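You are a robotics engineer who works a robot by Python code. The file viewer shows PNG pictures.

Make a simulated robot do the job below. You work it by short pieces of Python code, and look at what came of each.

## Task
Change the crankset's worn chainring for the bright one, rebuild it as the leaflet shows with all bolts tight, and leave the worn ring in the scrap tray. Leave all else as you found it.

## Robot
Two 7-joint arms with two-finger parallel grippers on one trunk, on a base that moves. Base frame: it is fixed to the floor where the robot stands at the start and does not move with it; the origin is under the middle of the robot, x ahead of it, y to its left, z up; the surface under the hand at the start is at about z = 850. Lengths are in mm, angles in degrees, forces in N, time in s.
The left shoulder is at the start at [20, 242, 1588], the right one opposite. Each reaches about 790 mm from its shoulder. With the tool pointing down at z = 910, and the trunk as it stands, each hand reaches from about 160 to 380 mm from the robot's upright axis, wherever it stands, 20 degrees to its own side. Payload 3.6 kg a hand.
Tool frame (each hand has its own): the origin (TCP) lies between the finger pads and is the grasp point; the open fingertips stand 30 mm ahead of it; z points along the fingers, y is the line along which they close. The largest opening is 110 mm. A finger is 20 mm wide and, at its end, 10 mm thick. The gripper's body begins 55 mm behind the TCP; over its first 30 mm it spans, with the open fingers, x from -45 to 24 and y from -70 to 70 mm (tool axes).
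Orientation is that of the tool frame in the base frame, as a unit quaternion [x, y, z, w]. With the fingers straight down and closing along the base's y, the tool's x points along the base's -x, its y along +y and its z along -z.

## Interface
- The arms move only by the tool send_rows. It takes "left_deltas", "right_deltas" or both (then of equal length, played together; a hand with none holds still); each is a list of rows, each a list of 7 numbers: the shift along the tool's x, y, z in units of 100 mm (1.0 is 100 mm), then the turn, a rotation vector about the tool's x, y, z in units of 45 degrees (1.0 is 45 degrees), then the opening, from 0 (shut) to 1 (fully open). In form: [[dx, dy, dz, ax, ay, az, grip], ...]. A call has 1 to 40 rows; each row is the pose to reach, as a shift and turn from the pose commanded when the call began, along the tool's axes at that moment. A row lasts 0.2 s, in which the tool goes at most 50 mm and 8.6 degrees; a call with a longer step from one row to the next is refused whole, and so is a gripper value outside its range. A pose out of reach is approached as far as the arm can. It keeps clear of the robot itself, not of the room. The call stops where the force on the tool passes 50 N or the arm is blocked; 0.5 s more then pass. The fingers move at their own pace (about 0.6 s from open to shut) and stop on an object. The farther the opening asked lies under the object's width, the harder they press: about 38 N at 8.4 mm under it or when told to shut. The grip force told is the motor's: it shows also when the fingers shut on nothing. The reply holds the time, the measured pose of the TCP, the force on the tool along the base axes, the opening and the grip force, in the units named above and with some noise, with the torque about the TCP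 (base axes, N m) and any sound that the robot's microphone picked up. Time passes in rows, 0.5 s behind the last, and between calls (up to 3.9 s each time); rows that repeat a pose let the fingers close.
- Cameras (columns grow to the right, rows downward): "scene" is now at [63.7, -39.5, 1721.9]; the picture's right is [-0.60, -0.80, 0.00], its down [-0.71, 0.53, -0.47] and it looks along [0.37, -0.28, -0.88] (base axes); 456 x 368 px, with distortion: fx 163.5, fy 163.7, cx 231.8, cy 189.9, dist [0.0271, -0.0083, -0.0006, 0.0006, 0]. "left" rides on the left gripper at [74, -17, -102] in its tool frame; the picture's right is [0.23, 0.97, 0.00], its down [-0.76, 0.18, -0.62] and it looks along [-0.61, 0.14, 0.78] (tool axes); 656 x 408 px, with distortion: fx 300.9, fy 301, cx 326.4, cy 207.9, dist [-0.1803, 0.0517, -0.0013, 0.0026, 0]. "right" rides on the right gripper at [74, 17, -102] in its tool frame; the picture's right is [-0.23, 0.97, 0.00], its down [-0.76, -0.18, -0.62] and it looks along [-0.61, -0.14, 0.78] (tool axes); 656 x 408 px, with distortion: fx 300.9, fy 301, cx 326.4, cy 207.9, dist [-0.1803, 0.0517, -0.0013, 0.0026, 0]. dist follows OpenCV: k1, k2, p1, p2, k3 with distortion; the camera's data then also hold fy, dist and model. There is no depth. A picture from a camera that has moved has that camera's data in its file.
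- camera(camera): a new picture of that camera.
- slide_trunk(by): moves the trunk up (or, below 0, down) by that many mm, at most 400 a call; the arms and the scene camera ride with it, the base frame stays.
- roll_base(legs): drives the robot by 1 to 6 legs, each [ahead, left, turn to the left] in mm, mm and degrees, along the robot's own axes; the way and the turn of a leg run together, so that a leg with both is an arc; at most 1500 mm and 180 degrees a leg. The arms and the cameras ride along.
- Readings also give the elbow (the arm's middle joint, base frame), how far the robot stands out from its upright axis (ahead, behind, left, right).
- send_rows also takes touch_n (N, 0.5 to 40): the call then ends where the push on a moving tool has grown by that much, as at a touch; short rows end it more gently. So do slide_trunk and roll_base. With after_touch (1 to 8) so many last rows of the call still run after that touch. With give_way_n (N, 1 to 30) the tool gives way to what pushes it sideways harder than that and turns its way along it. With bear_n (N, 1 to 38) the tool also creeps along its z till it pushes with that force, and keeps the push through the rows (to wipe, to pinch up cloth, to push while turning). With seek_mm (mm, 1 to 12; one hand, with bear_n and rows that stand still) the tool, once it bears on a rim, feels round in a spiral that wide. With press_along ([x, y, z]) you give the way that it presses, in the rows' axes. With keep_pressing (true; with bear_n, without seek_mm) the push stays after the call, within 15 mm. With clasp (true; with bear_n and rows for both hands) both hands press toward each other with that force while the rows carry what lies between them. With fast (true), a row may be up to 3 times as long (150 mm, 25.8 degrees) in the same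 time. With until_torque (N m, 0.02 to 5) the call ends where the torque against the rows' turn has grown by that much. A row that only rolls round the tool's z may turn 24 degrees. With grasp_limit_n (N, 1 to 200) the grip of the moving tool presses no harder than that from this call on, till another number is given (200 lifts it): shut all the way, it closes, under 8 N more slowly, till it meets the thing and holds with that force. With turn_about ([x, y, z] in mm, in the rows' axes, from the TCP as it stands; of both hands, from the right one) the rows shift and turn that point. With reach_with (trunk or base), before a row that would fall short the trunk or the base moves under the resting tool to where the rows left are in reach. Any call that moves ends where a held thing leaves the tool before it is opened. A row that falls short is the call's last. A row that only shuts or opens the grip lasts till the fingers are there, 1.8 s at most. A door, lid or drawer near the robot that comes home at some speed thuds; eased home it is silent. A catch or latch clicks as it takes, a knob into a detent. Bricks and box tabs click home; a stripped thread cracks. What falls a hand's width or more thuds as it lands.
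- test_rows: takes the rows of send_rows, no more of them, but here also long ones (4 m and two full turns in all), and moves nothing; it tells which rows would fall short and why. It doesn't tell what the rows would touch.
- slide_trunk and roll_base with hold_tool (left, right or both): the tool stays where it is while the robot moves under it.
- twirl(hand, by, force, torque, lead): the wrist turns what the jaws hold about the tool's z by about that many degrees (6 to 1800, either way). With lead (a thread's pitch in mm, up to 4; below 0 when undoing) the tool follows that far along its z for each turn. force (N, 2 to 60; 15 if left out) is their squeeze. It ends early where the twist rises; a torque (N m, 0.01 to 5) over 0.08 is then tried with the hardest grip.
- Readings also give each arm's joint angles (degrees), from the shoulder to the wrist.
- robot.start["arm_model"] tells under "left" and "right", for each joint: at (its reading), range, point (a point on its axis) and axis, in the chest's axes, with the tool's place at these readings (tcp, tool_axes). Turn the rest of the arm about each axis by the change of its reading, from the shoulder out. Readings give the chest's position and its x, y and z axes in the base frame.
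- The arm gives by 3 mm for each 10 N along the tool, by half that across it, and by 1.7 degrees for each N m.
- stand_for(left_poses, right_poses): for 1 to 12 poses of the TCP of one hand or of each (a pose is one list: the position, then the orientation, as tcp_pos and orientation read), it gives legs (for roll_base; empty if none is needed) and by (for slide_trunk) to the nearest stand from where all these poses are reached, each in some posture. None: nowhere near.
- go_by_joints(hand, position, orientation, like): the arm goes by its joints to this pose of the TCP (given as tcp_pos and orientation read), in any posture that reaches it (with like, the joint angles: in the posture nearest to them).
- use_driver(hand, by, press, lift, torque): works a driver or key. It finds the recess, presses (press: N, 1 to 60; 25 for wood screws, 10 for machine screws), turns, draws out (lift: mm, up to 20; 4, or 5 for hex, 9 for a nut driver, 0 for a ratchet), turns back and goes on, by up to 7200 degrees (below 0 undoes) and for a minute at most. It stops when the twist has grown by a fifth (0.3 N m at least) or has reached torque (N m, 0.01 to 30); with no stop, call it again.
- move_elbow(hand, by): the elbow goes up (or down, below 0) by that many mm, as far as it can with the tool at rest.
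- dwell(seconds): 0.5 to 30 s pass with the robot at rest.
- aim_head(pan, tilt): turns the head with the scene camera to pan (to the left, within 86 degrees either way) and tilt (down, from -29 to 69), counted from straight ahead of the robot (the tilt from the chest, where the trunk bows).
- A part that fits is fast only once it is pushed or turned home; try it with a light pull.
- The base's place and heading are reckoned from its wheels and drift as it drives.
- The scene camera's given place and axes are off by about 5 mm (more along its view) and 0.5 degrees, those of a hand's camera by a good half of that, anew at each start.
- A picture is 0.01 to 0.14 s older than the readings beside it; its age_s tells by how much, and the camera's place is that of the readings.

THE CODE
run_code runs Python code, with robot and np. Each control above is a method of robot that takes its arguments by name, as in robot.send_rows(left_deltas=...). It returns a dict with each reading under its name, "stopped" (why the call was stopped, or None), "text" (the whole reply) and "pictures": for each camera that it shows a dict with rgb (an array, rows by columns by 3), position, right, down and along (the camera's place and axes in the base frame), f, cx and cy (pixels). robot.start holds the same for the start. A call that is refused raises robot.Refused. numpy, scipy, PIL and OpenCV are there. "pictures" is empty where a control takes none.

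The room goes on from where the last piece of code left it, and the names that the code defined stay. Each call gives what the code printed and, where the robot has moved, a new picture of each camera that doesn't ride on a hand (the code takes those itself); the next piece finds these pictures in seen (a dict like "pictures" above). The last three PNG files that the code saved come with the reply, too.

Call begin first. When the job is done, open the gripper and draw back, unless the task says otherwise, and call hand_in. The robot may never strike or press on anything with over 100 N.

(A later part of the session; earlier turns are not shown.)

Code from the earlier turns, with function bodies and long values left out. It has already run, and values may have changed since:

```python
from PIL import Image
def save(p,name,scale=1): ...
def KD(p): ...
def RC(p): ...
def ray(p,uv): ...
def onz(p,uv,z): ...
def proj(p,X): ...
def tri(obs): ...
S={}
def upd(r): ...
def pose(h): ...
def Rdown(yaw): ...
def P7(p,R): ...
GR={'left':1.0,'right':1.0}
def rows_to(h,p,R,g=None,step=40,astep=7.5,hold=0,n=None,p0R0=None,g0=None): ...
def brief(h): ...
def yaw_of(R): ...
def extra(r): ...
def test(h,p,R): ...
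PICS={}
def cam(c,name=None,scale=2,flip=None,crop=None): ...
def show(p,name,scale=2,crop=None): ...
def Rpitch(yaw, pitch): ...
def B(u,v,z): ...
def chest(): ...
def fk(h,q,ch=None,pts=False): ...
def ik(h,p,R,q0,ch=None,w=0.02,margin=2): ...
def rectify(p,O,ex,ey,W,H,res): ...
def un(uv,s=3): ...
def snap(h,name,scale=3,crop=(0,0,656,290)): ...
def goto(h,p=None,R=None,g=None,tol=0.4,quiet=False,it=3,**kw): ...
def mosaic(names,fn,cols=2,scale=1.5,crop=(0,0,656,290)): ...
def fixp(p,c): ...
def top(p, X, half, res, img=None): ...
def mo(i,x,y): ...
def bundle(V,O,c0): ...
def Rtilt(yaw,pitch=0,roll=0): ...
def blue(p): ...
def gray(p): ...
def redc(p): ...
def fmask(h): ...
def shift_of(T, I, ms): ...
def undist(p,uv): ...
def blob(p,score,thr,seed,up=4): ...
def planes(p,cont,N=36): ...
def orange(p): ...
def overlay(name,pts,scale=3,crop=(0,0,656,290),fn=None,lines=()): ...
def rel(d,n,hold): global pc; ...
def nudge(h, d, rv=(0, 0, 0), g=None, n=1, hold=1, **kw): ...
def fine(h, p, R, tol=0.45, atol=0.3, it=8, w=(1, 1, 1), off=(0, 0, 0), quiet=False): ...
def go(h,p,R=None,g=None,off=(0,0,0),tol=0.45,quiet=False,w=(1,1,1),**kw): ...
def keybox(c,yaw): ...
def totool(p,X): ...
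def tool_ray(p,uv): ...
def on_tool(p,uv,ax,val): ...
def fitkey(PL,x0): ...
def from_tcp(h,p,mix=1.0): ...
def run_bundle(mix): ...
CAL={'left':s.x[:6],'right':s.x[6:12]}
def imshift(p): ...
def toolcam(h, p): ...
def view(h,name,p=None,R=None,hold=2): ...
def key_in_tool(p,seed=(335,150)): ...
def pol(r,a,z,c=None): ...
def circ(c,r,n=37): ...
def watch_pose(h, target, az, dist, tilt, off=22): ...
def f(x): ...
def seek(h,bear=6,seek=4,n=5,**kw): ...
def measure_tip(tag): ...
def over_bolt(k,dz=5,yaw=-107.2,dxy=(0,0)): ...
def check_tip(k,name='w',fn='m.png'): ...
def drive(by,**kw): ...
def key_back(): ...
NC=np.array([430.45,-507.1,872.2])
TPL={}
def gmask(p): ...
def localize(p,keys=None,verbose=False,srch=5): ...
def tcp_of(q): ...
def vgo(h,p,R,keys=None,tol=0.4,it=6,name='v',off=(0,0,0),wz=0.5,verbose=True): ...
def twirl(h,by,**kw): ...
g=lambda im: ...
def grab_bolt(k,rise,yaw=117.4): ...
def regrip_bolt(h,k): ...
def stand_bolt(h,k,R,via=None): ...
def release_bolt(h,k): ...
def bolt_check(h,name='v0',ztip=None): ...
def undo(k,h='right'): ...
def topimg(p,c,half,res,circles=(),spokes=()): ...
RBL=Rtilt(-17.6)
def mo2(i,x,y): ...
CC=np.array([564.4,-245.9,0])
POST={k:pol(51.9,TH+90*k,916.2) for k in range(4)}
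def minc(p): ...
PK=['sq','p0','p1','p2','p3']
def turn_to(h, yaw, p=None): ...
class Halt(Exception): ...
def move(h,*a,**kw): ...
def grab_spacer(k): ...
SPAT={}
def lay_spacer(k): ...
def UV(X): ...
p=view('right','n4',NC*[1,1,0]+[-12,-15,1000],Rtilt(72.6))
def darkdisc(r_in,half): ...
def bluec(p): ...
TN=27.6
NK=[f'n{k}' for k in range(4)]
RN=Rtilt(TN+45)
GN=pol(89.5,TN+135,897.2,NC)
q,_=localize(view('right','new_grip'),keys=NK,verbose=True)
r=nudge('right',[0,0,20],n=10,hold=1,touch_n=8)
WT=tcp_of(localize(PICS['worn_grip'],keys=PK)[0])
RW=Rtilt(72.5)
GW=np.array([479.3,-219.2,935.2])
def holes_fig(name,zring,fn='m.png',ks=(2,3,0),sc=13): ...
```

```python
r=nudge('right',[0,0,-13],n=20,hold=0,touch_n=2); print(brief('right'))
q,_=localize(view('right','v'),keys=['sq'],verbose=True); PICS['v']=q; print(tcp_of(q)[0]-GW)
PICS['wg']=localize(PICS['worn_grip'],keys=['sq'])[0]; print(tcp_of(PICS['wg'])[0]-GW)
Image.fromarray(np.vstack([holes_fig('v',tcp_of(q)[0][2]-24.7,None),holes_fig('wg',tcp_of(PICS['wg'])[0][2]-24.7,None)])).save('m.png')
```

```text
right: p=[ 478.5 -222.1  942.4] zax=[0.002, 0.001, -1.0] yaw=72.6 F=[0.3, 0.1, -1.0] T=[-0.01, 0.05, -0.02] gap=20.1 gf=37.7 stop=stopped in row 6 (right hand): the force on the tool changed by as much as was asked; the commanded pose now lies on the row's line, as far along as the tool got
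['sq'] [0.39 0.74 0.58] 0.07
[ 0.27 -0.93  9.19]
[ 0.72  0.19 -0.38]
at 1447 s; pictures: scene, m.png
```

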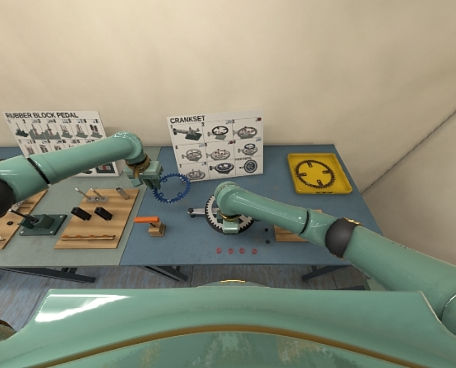

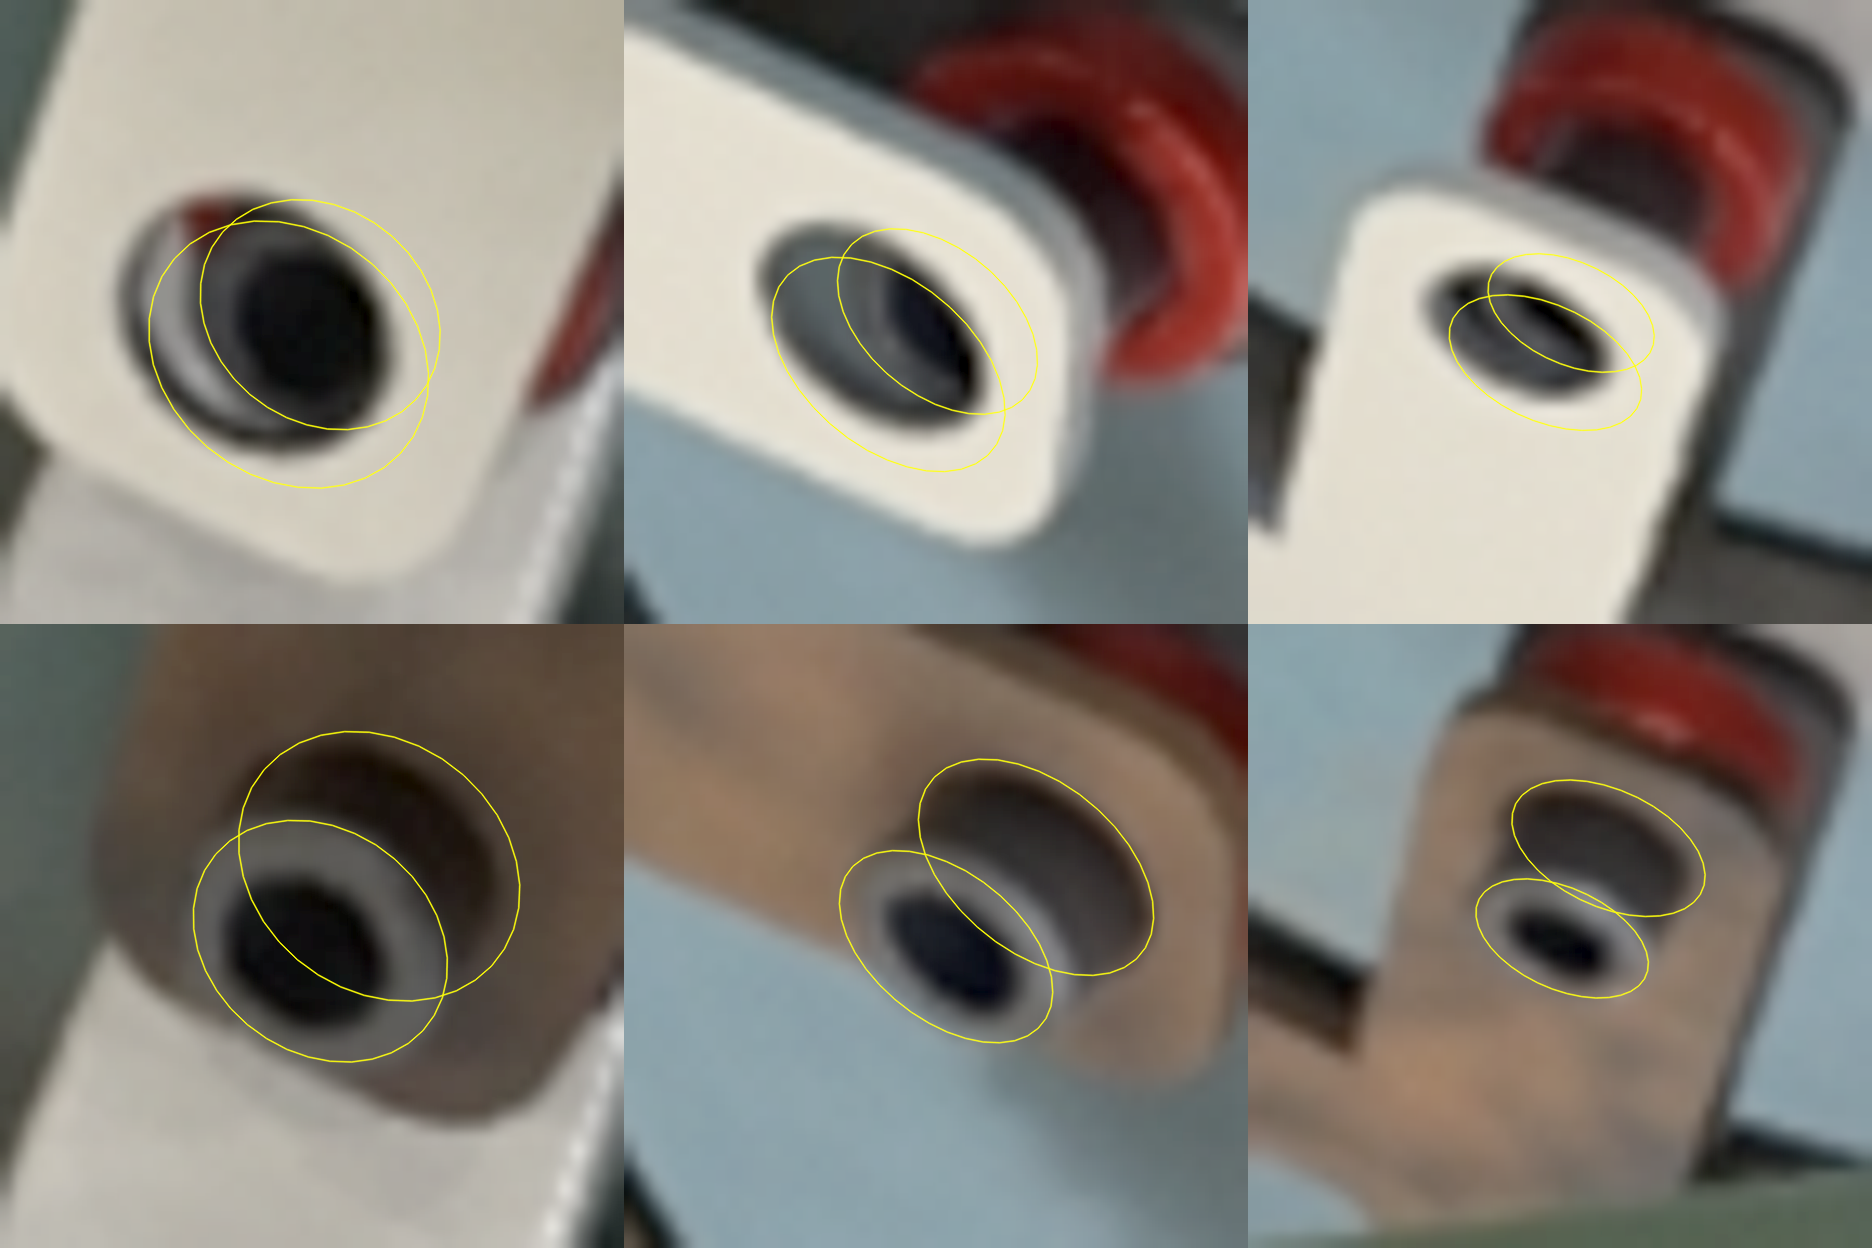

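```python
p=PICS['v']; HUV={}
for k,xy in ((2,(258,321)),(3,(248,327)),(0,(269,332))):
    uv=proj(p,POST[k])[0].round().astype(int); HUV[k]=(np.array(xy)+.5)/13-.5+uv-24
    print(k,HUV[k],onz(p,HUV[k],918.5)-POST[k], onz(toolcam('right',p),HUV[k],24.7))
def ring_err(h,p,HUV,zt):
    # offset of the held ring's holes from the posts (xy), holes taken at tool z = zt
    tp,tR=tcp_of(p); t=toolcam(h,p); E=[]
    for k,uv in HUV.items(): E.append(tp+tR.apply(onz(t,uv,zt))-POST[k])
    return np.array(E)
print(ring_err('right',p,HUV,24.7)); print(ring_err('right',p,HUV,25.7))
```

```text
2 [197.38 126.23] [ 0.69 -1.45  2.3 ] [ 37.26 -52.59  24.7 ]
3 [ 83.62 161.69] [ 0.29 -1.55  2.3 ] [  37.46 -125.34   24.7 ]
0 [154.23 254.08] [ 0.97 -1.74  2.3 ] [ -35.4  -125.91   24.7 ]
[[ 0.12 -1.57  3.24]
 [-0.55 -1.52  3.02]
 [-0.22 -2.19  3.19]]
[[ 0.73 -1.44  2.24]
 [ 0.62 -1.57  2.02]
 [ 1.12 -1.68  2.19]]
at 1447 s; pictures: none, as the robot has not moved
```

```python
r=nudge('right',[-0.7,1.7,0],n=10,hold=10,bear_n=2.5); print(brief('right'),extra(r))
q,_=localize(view('right','v'),keys=['sq'],verbose=True); PICS['v']=q; print(tcp_of(q)[0]-GW)
holes_fig('v',tcp_of(q)[0][2]-25.7); show(q,'a',2)
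```

```text
right: p=[ 477.6 -218.7  935.5] zax=[-0.002, 0.003, -1.0] yaw=72.8 F=[0.3, 0.1, -1.1] T=[0.04, 0.04, 0.12] gap=20.1 gf=38.3 stop=None right joints allow a turn about the tool's z of: [160.0, -190.0]
['sq'] [ 0.25 -0.28  0.15] 0.03
[-0.68  0.46  1.27]
at 1451 s; pictures: scene, m.png, a.png
```

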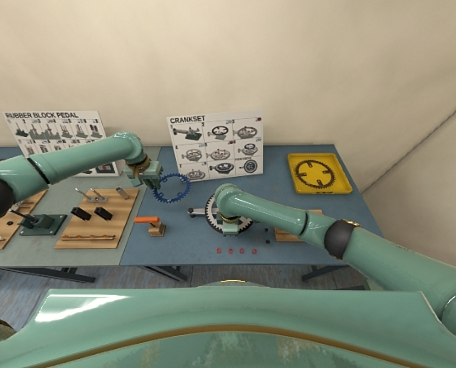

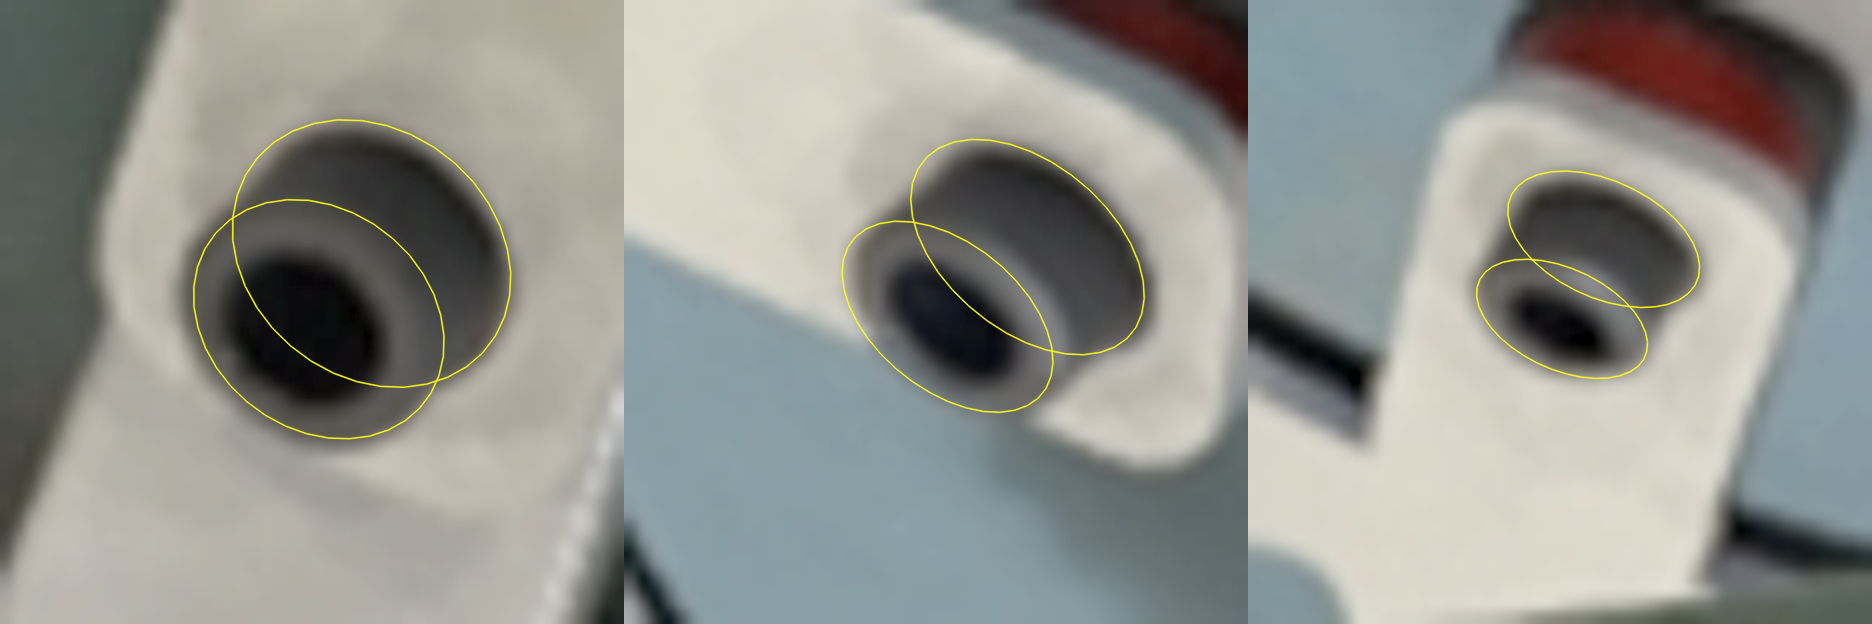

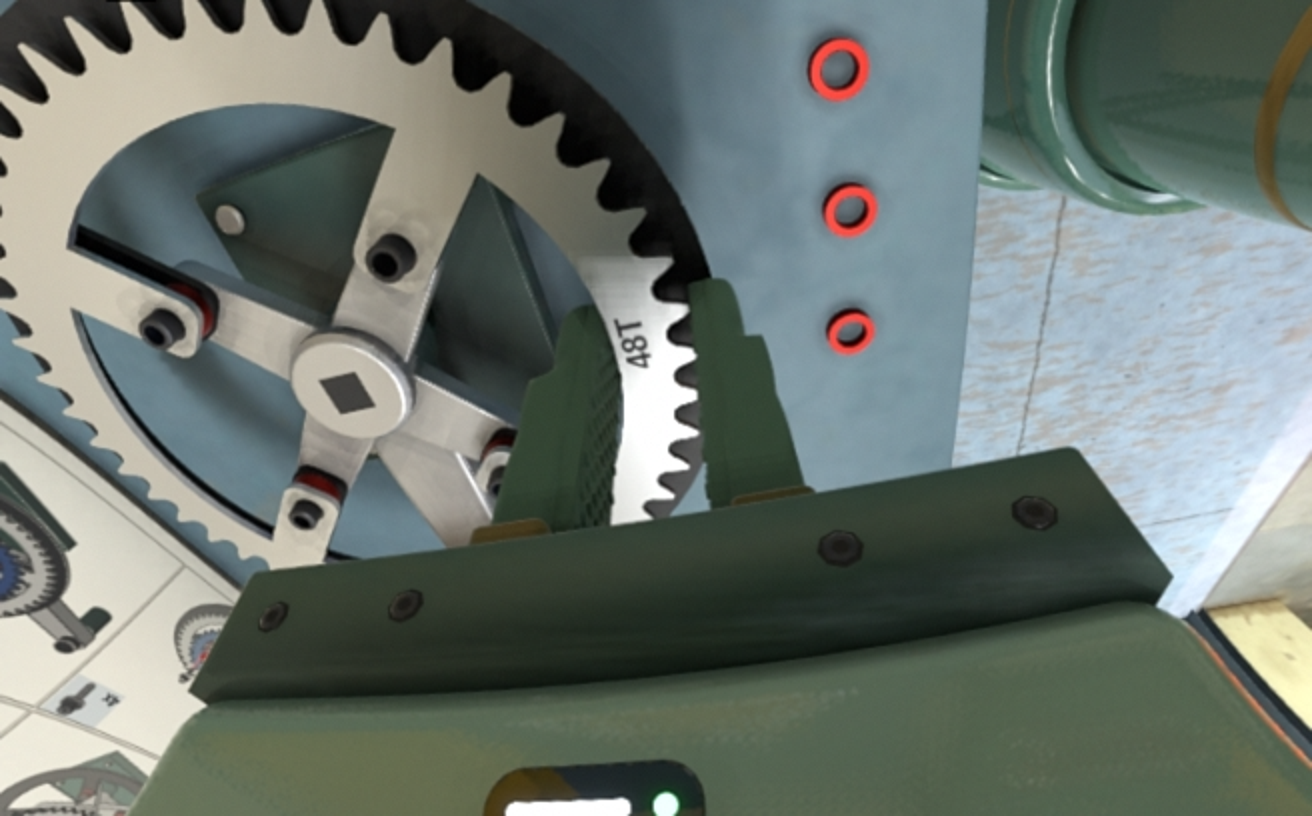

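```python
nudge('right',[0,0,0],g=32/110,hold=4); nudge('right',[0,0,50],n=8,hold=0)
q,_=localize(view('right','t2',CC+[-10,-15,1000],Rtilt(72.4)),keys=PK,verbose=True); show(q,'a',3,(150,0,520,260))
def redness(p):
    a=p['rgb'].astype(np.float32); return np.clip(a[...,0]-a[...,1],0,255)
def annulus(r0,r1,half):
    s_=np.arange(-half,half+0.01,0.25); rr=np.hypot(*np.meshgrid(s_,s_)); return (1/(1+np.exp(-(rr-r0)/0.4))/(1+np.exp((rr-r1)/0.4))).astype(np.float32)
TS=annulus(5.2,8.4,10)
for k in range(4): TPL[f's{k}']=(SPAT[k]*[1,1,0]+[0,0,854.4],redness,10,TS)
def pick_spacer(k):
    h='right'; R=Rtilt(72.4); X=TPL[f's{k}'][0]; GR[h]=27/110
    turn_to(h,72.4,X+[0,0,130])
    move(h,X+[0,0,42],R,step=25,hold=1,quiet=True)
    vgo(h,X+[0,0,33],R,keys=[f's{k}'],tol=0.7,it=4,wz=0.1)
    r=nudge(h,[0,0,-11],n=10,hold=0,touch_n=2); z=pose(h)[0][2]
    if not r['stopped'] or z>882: raise Halt(brief(h))
    nudge(h,[0,0,0],g=0,hold=6,grasp_limit_n=25); print(brief(h))
    if not 14<S['right_finger_gap']<18: raise Halt('gap')
    nudge(h,[0,0,20],n=4,hold=0); nudge(h,[0,0,85],n=3,hold=0)
    p=view(h,'held'); t=toolcam(h,p); t['h']=h
    I=top(t,[0,0,25.6],13,0.25,redness(p)); sft,sc=shift_of(TS,I,12)
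    c=np.array([-0.25*sft[0],-0.25*sft[1],25.6]); print('spacer in tool',c,sc); return c
SC=pick_spacer(2); PICS['t']=toolcam('right',PICS['held'])
overlay('t',[],10,(295,130,365,200),'m.png',lines=[circ(SC,5.2),circ(SC,8.4)]);
```

```text
['sq', 'p2', 'p3'] [-0.36 -0.42  0.17] 0.13
vgo 2 its e=[0.58 0.01 0.48] rv=[-0.18 -0.17  0.02] corr=[-0.28  2.04  0.48]
right: p=[ 386.9 -285.8  880.5] zax=[-0.002, -0.001, -1.0] yaw=72.3 F=[-0.6, -0.7, 1.3] T=[-0.04, 0.02, 0.0] gap=15.5 gf=23.5 stop=None
spacer in tool [ 0.28 -0.28 25.6 ] 0.9299971
at 1466 s; pictures: scene, a.png, m.png
```

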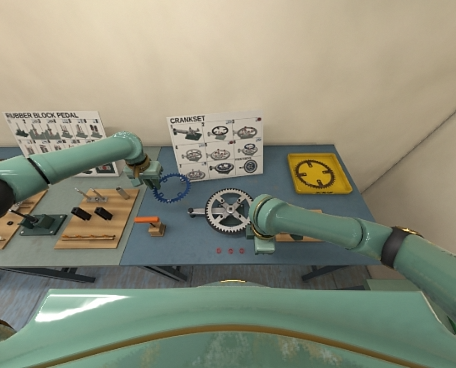

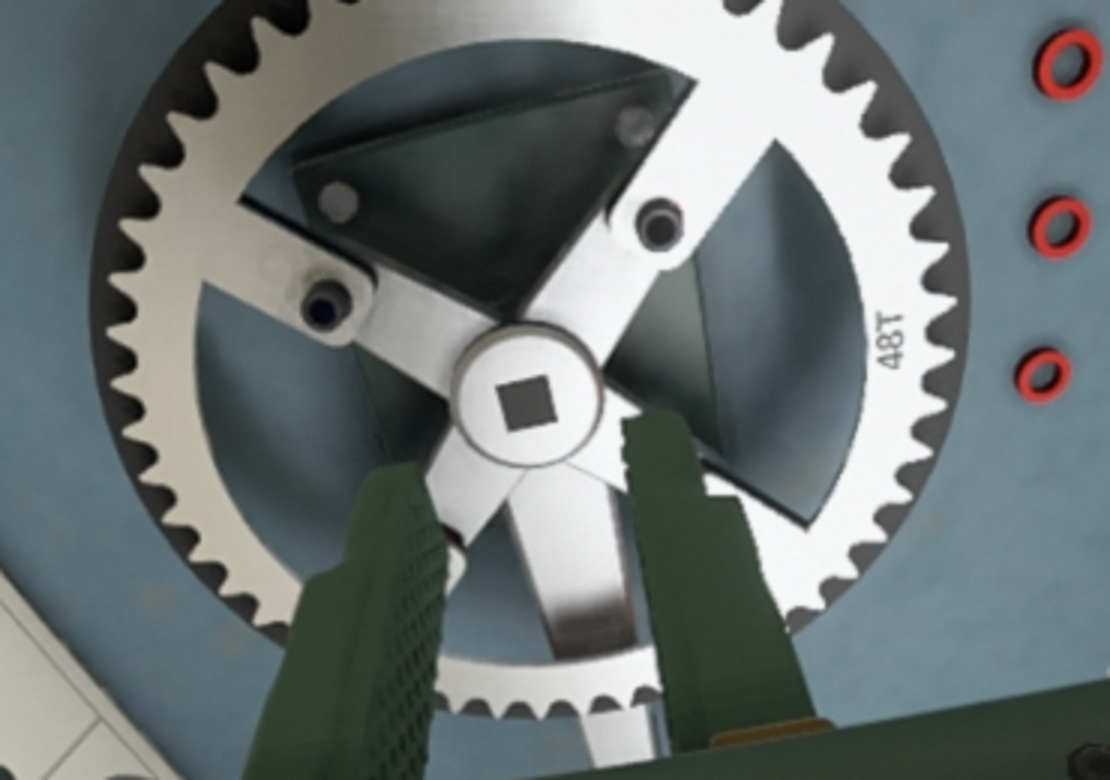

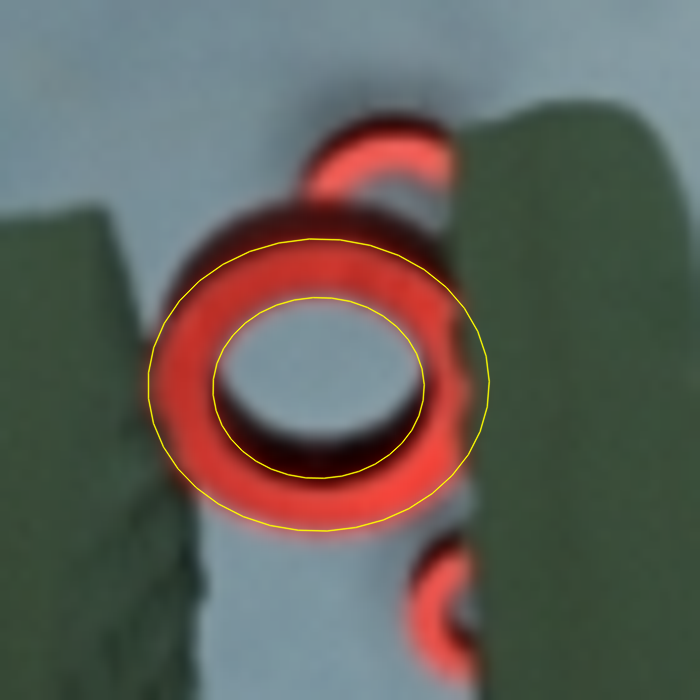

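```python
def put_spacer(k,c):
    h='right'; yw=117.45 if k%2==0 else 27.45; R=Rtilt(yw); off=np.array([c[0]-0.3,c[1]*0.5,30])
    turn_to(h,yw,POST[k]+[0,0,75])
    move(h,POST[k]+[0,0,39],R,step=20,hold=1,quiet=True)
    keys=[x for x in PK if x!=f'p{k}']
    vgo(h,POST[k]+[0,0,2.5],R,keys=keys,off=off,tol=0.4,it=7,wz=0.3)
    r=nudge(h,[0,0,-10],n=14,hold=0,touch_n=2); print(brief(h))
    view(h,'v0')
    if pose(h)[0][2]>942.5:
        seek(h,bear=4,seek=2.5)
    view(h,'v1')
    ok=pose(h)[0][2]<942.5
    if ok:
        nudge(h,[0,0,0],g=25/110,hold=3); nudge(h,[0,0,15],n=3,hold=0)
    view(h,'v2')
    if ok: nudge(h,[0,0,50],n=2,hold=0)
    mosaic(['v0','v1','v2'],'m.png',cols=3,scale=5.4,crop=(270,90,390,210))
    return ok
put_spacer(2,SC)
```

```text
vgo 6 its e=[-0.12  0.35 -0.36] rv=[-0.13 -0.11  0.14] corr=[0.03 0.44 0.81]
right: p=[ 517.7 -270.7  943.4] zax=[0.0, 0.0, -1.0] yaw=117.3 F=[1.7, -0.1, 0.0] T=[0.01, -0.03, 0.0] gap=15.5 gf=23.3 stop=stopped in row 9 (right hand): the force on the tool changed by as much as was asked; the commanded pose now lies on the row's line, as far along as the tool got
right: p=[ 516.  -269.9  939.3] zax=[0.001, 0.009, -1.0] yaw=117.5 F=[0.5, 1.6, 1.3] T=[0.05, 0.0, 0.02] gap=15.1 gf=21.5 stop=stopped in row 5 (right hand): it sank and bears again, or is held from two sides; the commanded pose is now the measured one right joints allow a turn about the tool's z of: [220.0, -140.0] | the right tool went since the first touch: [-0.8, 1.6, 0.2] | stopped in row 5 (right hand): it sank and bears again, or is held from two sides; the commanded pose is now the measured one
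at 1491 s; pictures: scene, m.png
```

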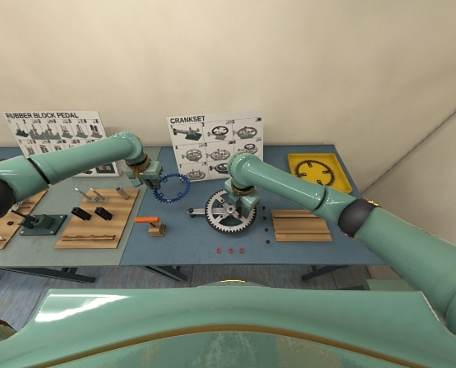

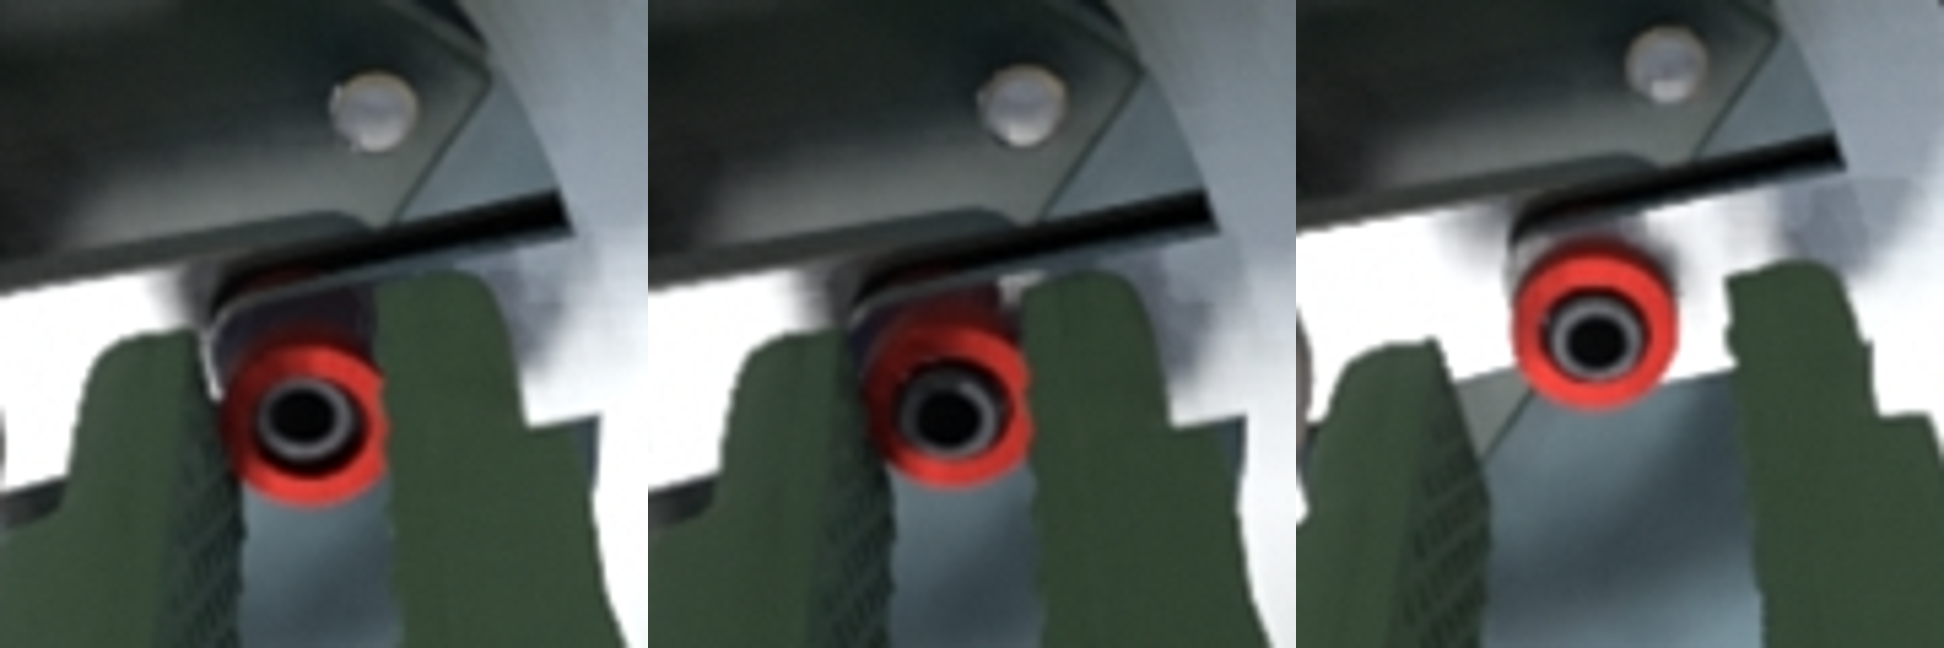

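```python
SC=pick_spacer(3); print(put_spacer(3,SC))
```

```text
vgo 4 its e=[-0.46 -1.03 -0.5 ] rv=[ 0.27 -0.28  0.12] corr=[-1.4   1.11  0.14]
right: p=[ 403.8 -239.2  880.1] zax=[-0.002, -0.007, -1.0] yaw=72.4 F=[-0.8, -1.7, 0.9] T=[-0.01, 0.0, 0.01] gap=16.0 gf=22.5 stop=None
spacer in tool [ 1.6  -0.16 25.6 ] 0.9408076
vgo 1 its e=[ 0.15 -0.07  0.77] rv=[0.2  0.05 0.09] corr=[-0.44  0.17 -0.17]
right: p=[ 589.7 -292.   945.4] zax=[-0.001, -0.002, -1.0] yaw=27.4 F=[-1.0, 0.9, -0.1] T=[0.01, 0.05, -0.02] gap=16.0 gf=22.3 stop=stopped in row 6 (right hand): the force on the tool changed by as much as was asked; the commanded pose now lies on the row's line, as far along as the tool got
right: p=[ 590.8 -289.8  940.3] zax=[0.017, -0.01, -1.0] yaw=27.9 F=[-1.0, 0.5, 0.5] T=[0.0, 0.06, 0.0] gap=15.3 gf=22.7 stop=stopped in row 5 (right hand): it sank and bears again, or is held from two sides; the commanded pose is now the measured one right joints allow a turn about the tool's z of: [140.0, -210.0] | the right tool went since the first touch: [0.7, 1.7, -0.1] | stopped in row 5 (right hand): it sank and bears again, or is held from two sides; the commanded pose is now the measured one
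True
at 1521 s; pictures: scene, m.png
```

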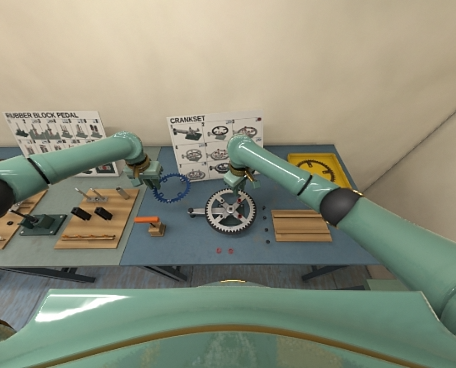

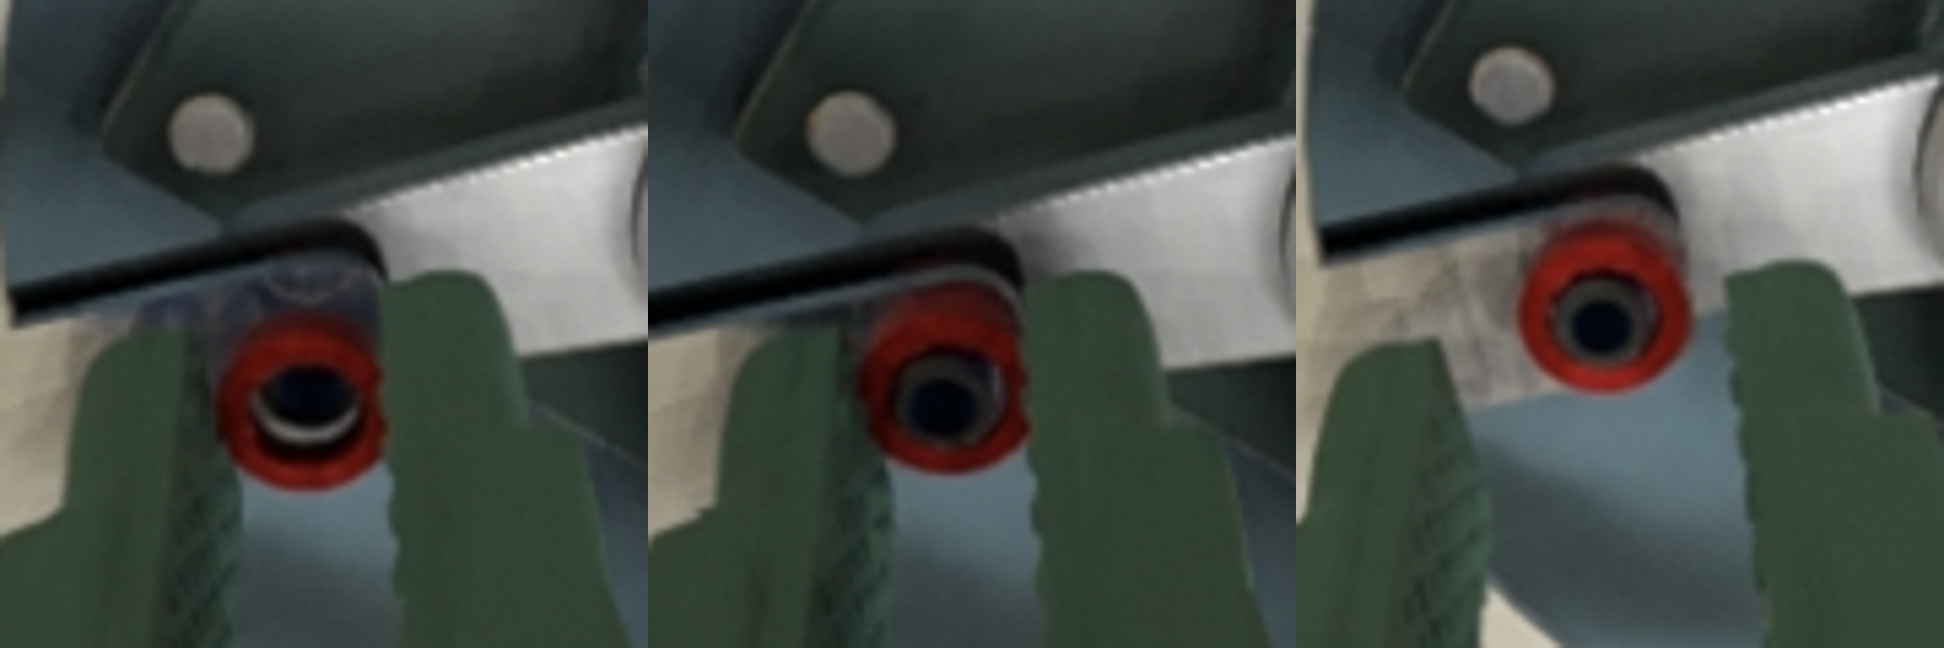

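```python
SC=pick_spacer(1); print(put_spacer(1,SC))
```

```text
vgo 2 its e=[ 0.21 -0.07 -0.54] rv=[ 0.12 -0.09 -0.27] corr=[-0.61 -0.51 -0.41]
right: p=[ 415.5 -197.9  880.7] zax=[-0.003, -0.002, -1.0] yaw=72.5 F=[-0.1, -1.0, 1.5] T=[0.02, 0.01, 0.01] gap=15.7 gf=21.9 stop=None
spacer in tool [-0.01 -0.25 25.6 ] 0.935069
vgo 6 its e=[ 0.19 -0.05  0.64] rv=[-0.2  -0.03  0.02] corr=[-0.26 -0.62  0.45]
right: p=[ 540.2 -200.1  946.2] zax=[-0.0, 0.002, -1.0] yaw=27.5 F=[-1.8, -0.4, 1.7] T=[-0.02, 0.03, -0.02] gap=15.7 gf=22.4 stop=stopped in row 3 (right hand): the force on the tool changed by as much as was asked; the commanded pose now lies on the row's line, as far along as the tool got
right: p=[ 540.4 -199.4  941. ] zax=[-0.0, 0.002, -1.0] yaw=27.5 F=[-1.2, 0.1, 2.3] T=[-0.02, 0.01, -0.01] gap=15.7 gf=22.1 stop=stopped in row 5 (right hand): it sank and bears again, or is held from two sides; the commanded pose is now the measured one right joints allow a turn about the tool's z of: [120.0, -230.0] | the right tool went since the first touch: [-0.3, -0.1, -5.7] | stopped in row 5 (right hand): it sank and bears again, or is held from two sides; the commanded pose is now the measured one
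True
at 1546 s; pictures: scene, m.png
```

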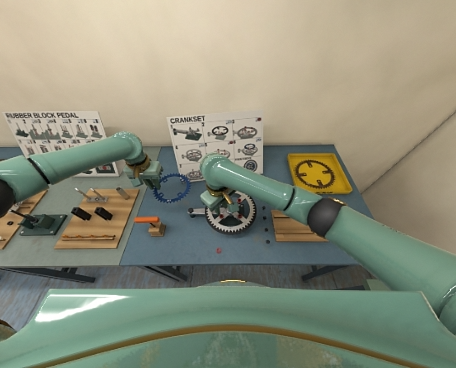

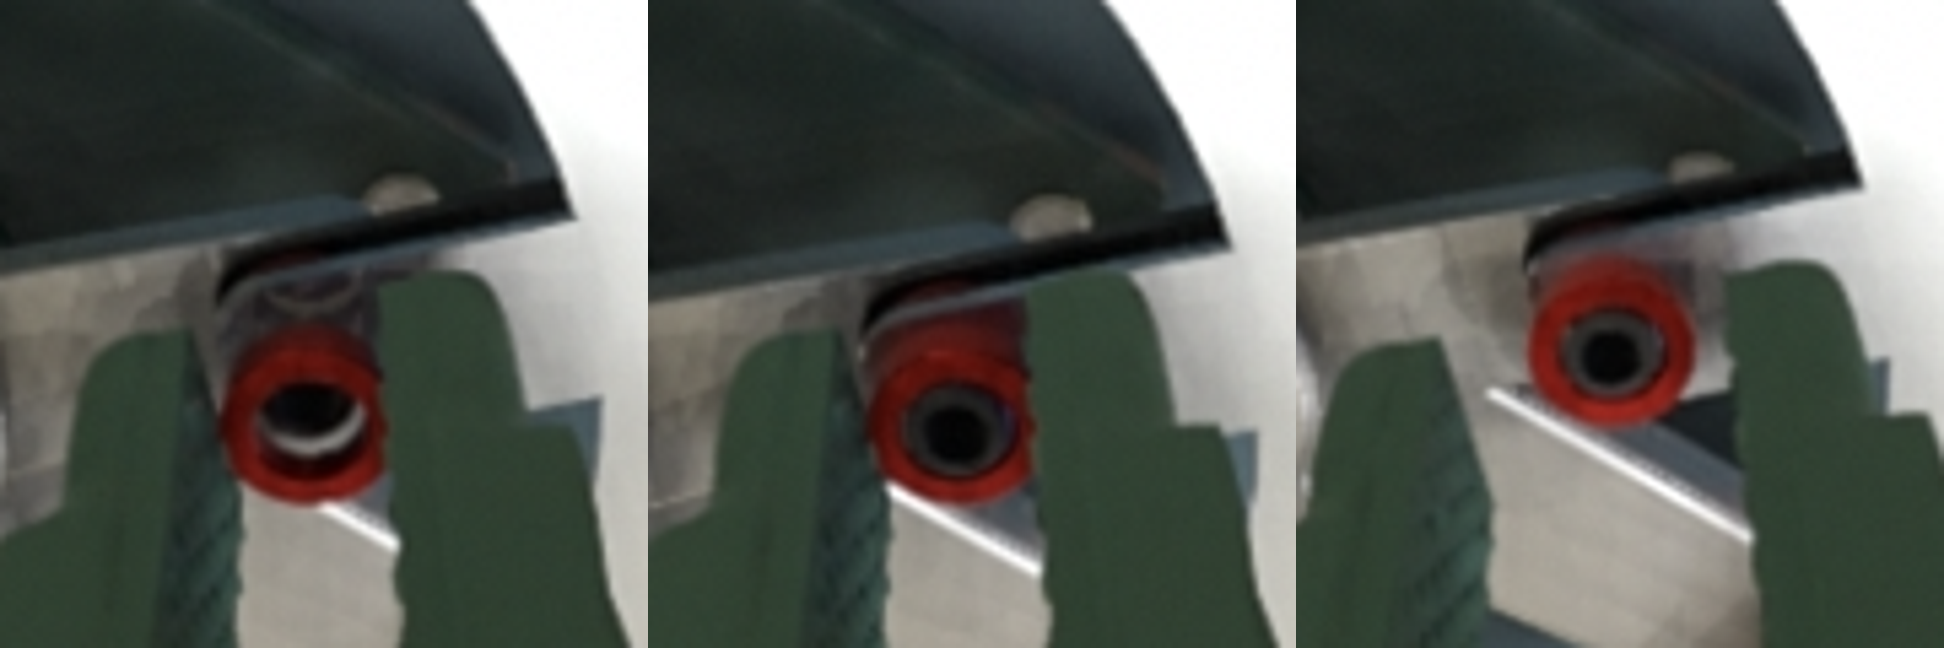

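```python
SC=pick_spacer(0); ok=put_spacer(0,SC); print(ok)
if ok:
    GR['right']=1.0
    turn_to('right',72,CC+[-30,-100,1040])
    WP3,WR3=watch_pose('right',CC+[0,0,915],66,230,60)
    p=view('right','w',WP3,WR3); show(p,'a',7,(200,20,470,200))
```

```text
vgo 4 its e=[ 2.66 -0.67  0.32] rv=[ 0.09 -0.16  0.08] corr=[-2.05  0.32 -0.16]
right: p=[ 429.9 -156.7  879.6] zax=[-0.003, 0.0, -1.0] yaw=72.4 F=[-0.4, 0.3, 0.8] T=[-0.04, 0.03, -0.01] gap=15.6 gf=21.6 stop=None
spacer in tool [-1.38 -0.22 25.6 ] 0.9276081
vgo 2 its e=[-0.01  0.05 -0.25] rv=[-0.02 -0.19  0.06] corr=[-0.71 -0.66 -0.45]
right: p=[ 613.6 -221.6  947.6] zax=[-0.003, -0.001, -1.0] yaw=117.3 F=[0.1, -0.7, 2.1] T=[-0.01, 0.03, 0.01] gap=15.6 gf=21.7 stop=stopped in row 4 (right hand): the force on the tool changed by as much as was asked; the commanded pose now lies on the row's line, as far along as the tool got
right: p=[ 611.3 -223.5  940.1] zax=[-0.005, -0.001, -1.0] yaw=117.3 F=[-2.1, -0.9, 0.7] T=[-0.01, 0.02, -0.01] gap=15.6 gf=21.8 stop=stopped in row 5 (right hand): it sank and bears again, or is held from two sides; the commanded pose is now the measured one right joints allow a turn about the tool's z of: [230.0, -120.0] | the right tool went since the first touch: [0.4, -0.4, -5.8] | stopped in row 5 (right hand): it sank and bears again, or is held from two sides; the commanded pose is now the measured one
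True
at 1571 s; pictures: scene, m.png, a.png
```

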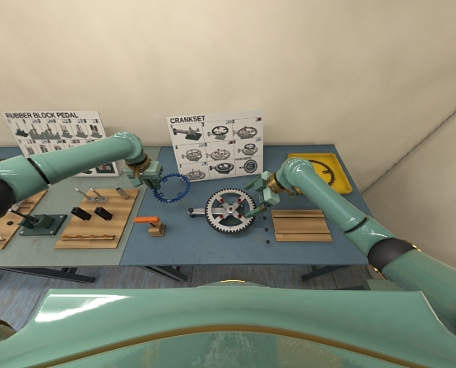

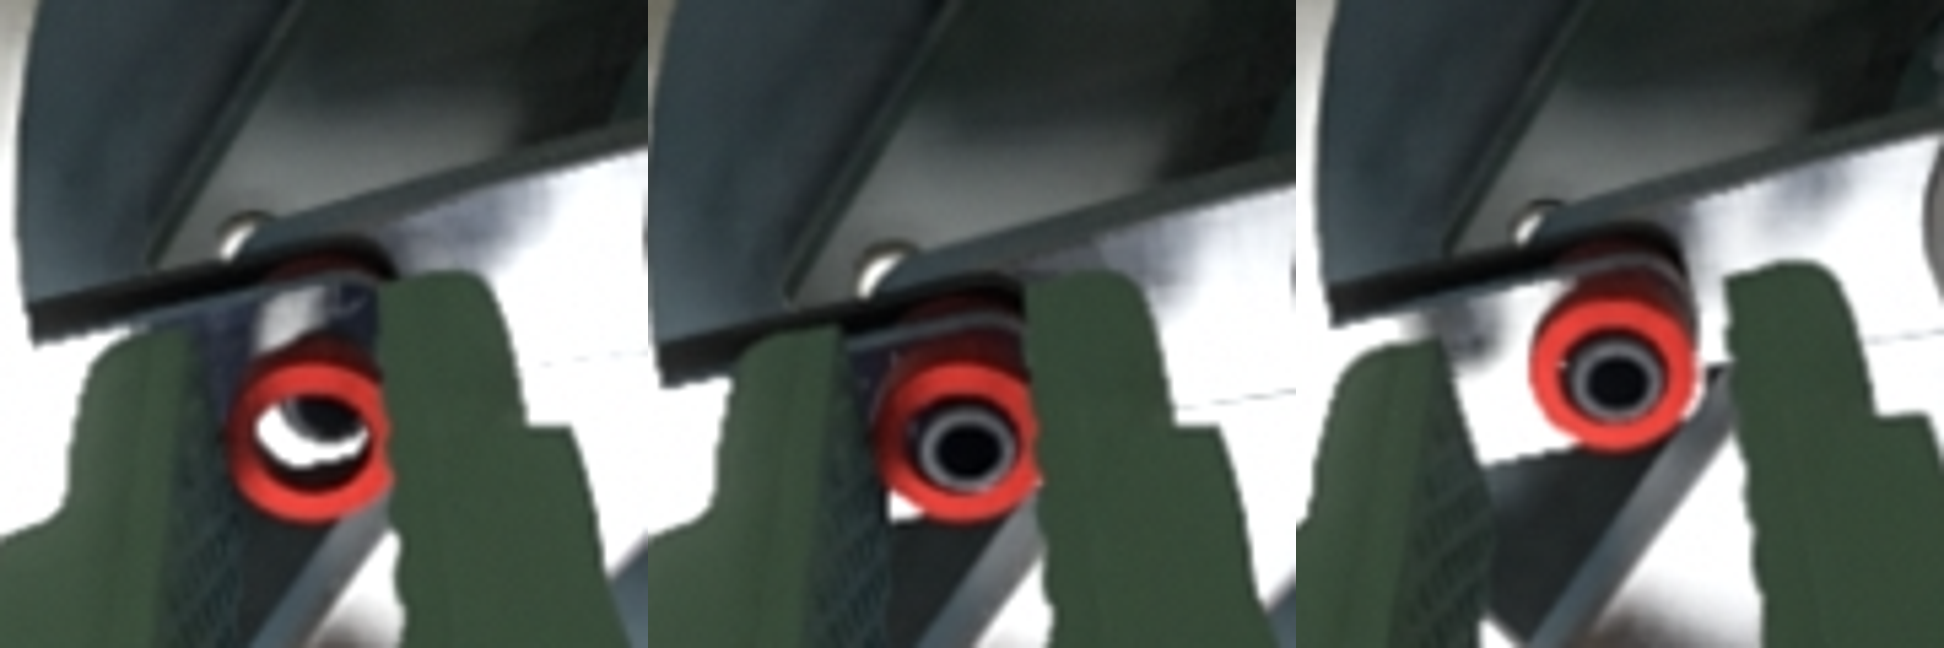

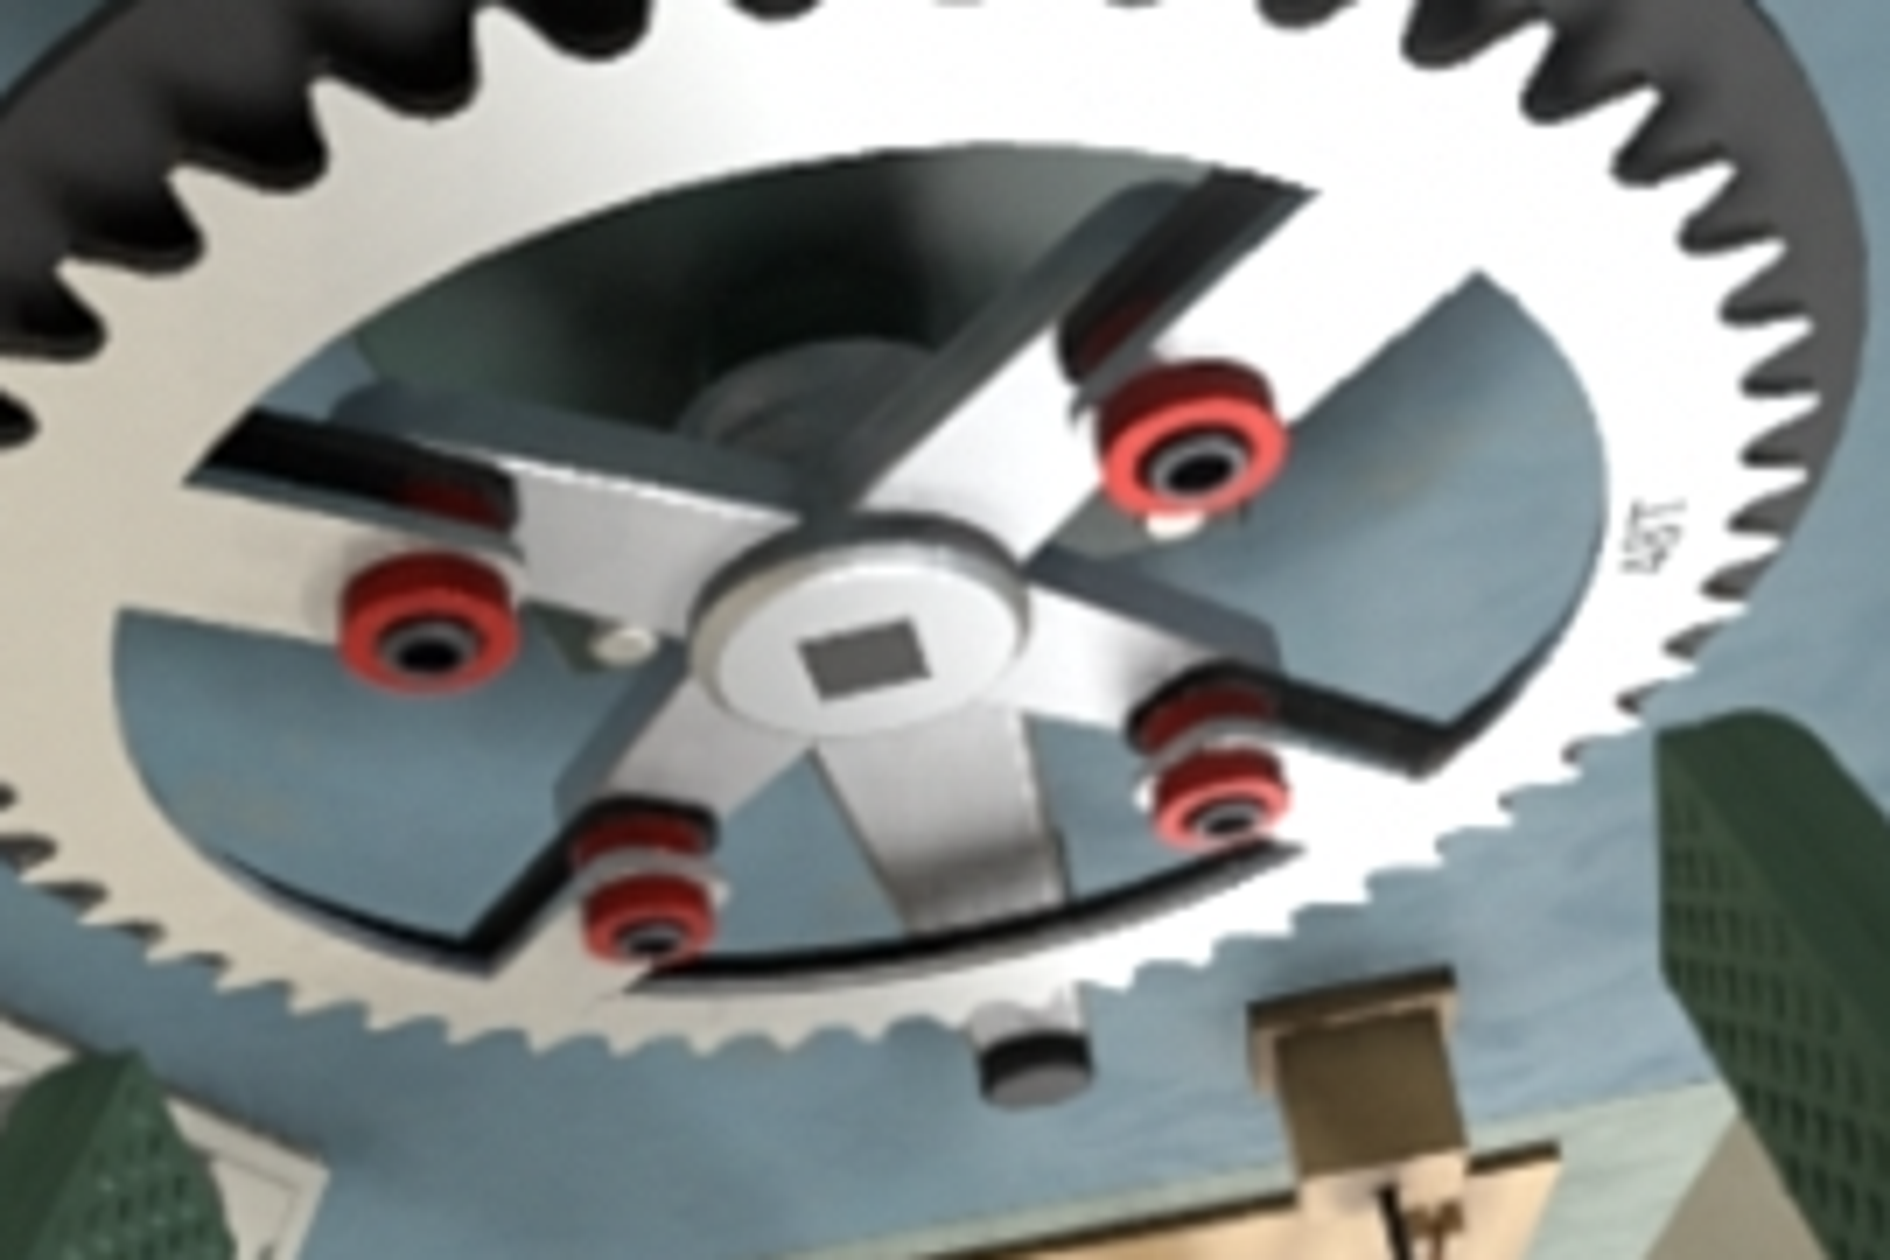

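```python
WP2,WR2=watch_pose('right',CC+[0,0,925],66,300,62); move('right',WP2,WR2,quiet=True)
p0=PICS['blue_grip']; p0=dict(fixp(from_tcp('left',p0['raw'],0.5),CAL['left']),raw=p0['raw'],h='left')
qb,_=localize(p0,keys=PK,verbose=True); PICS['bg']=qb; BT=tcp_of(qb); print(BT[0],yaw_of(BT[1]),BT[1].apply([0,0,1]))
GBt=BT[0].copy(); RBt=BT[1]
move('left',GBt+[0,0,45],RBt,step=20,quiet=True)
move('left',GBt+[0,0,12],RBt,step=10,hold=1,quiet=True)
vgo('left',GBt+[0,0,4.5],RBt,keys=['sq'],tol=0.4,it=7)
zoff=GBt[2]-917.2
Image.fromarray(np.vstack([holes_fig('v',tcp_of(PICS['v'])[0][2]-zoff,None,ks=(1,2,3)),holes_fig('bg',917.2,None,ks=(1,2,3))])).save('m.png')
```

```text
['sq', 'p2', 'p3'] [-0.06 -0.6   0.47] 0.31
[ 584.86 -182.24  942.97] -17.770526667156524 [ 0.  0. -1.]
vgo 7 its e=[ 0.15 -0.55 -0.58] rv=[ 0.06 -0.18 -0.19] corr=[-0.41 -1.08  0.26]
at 1580 s; pictures: scene, m.png
```

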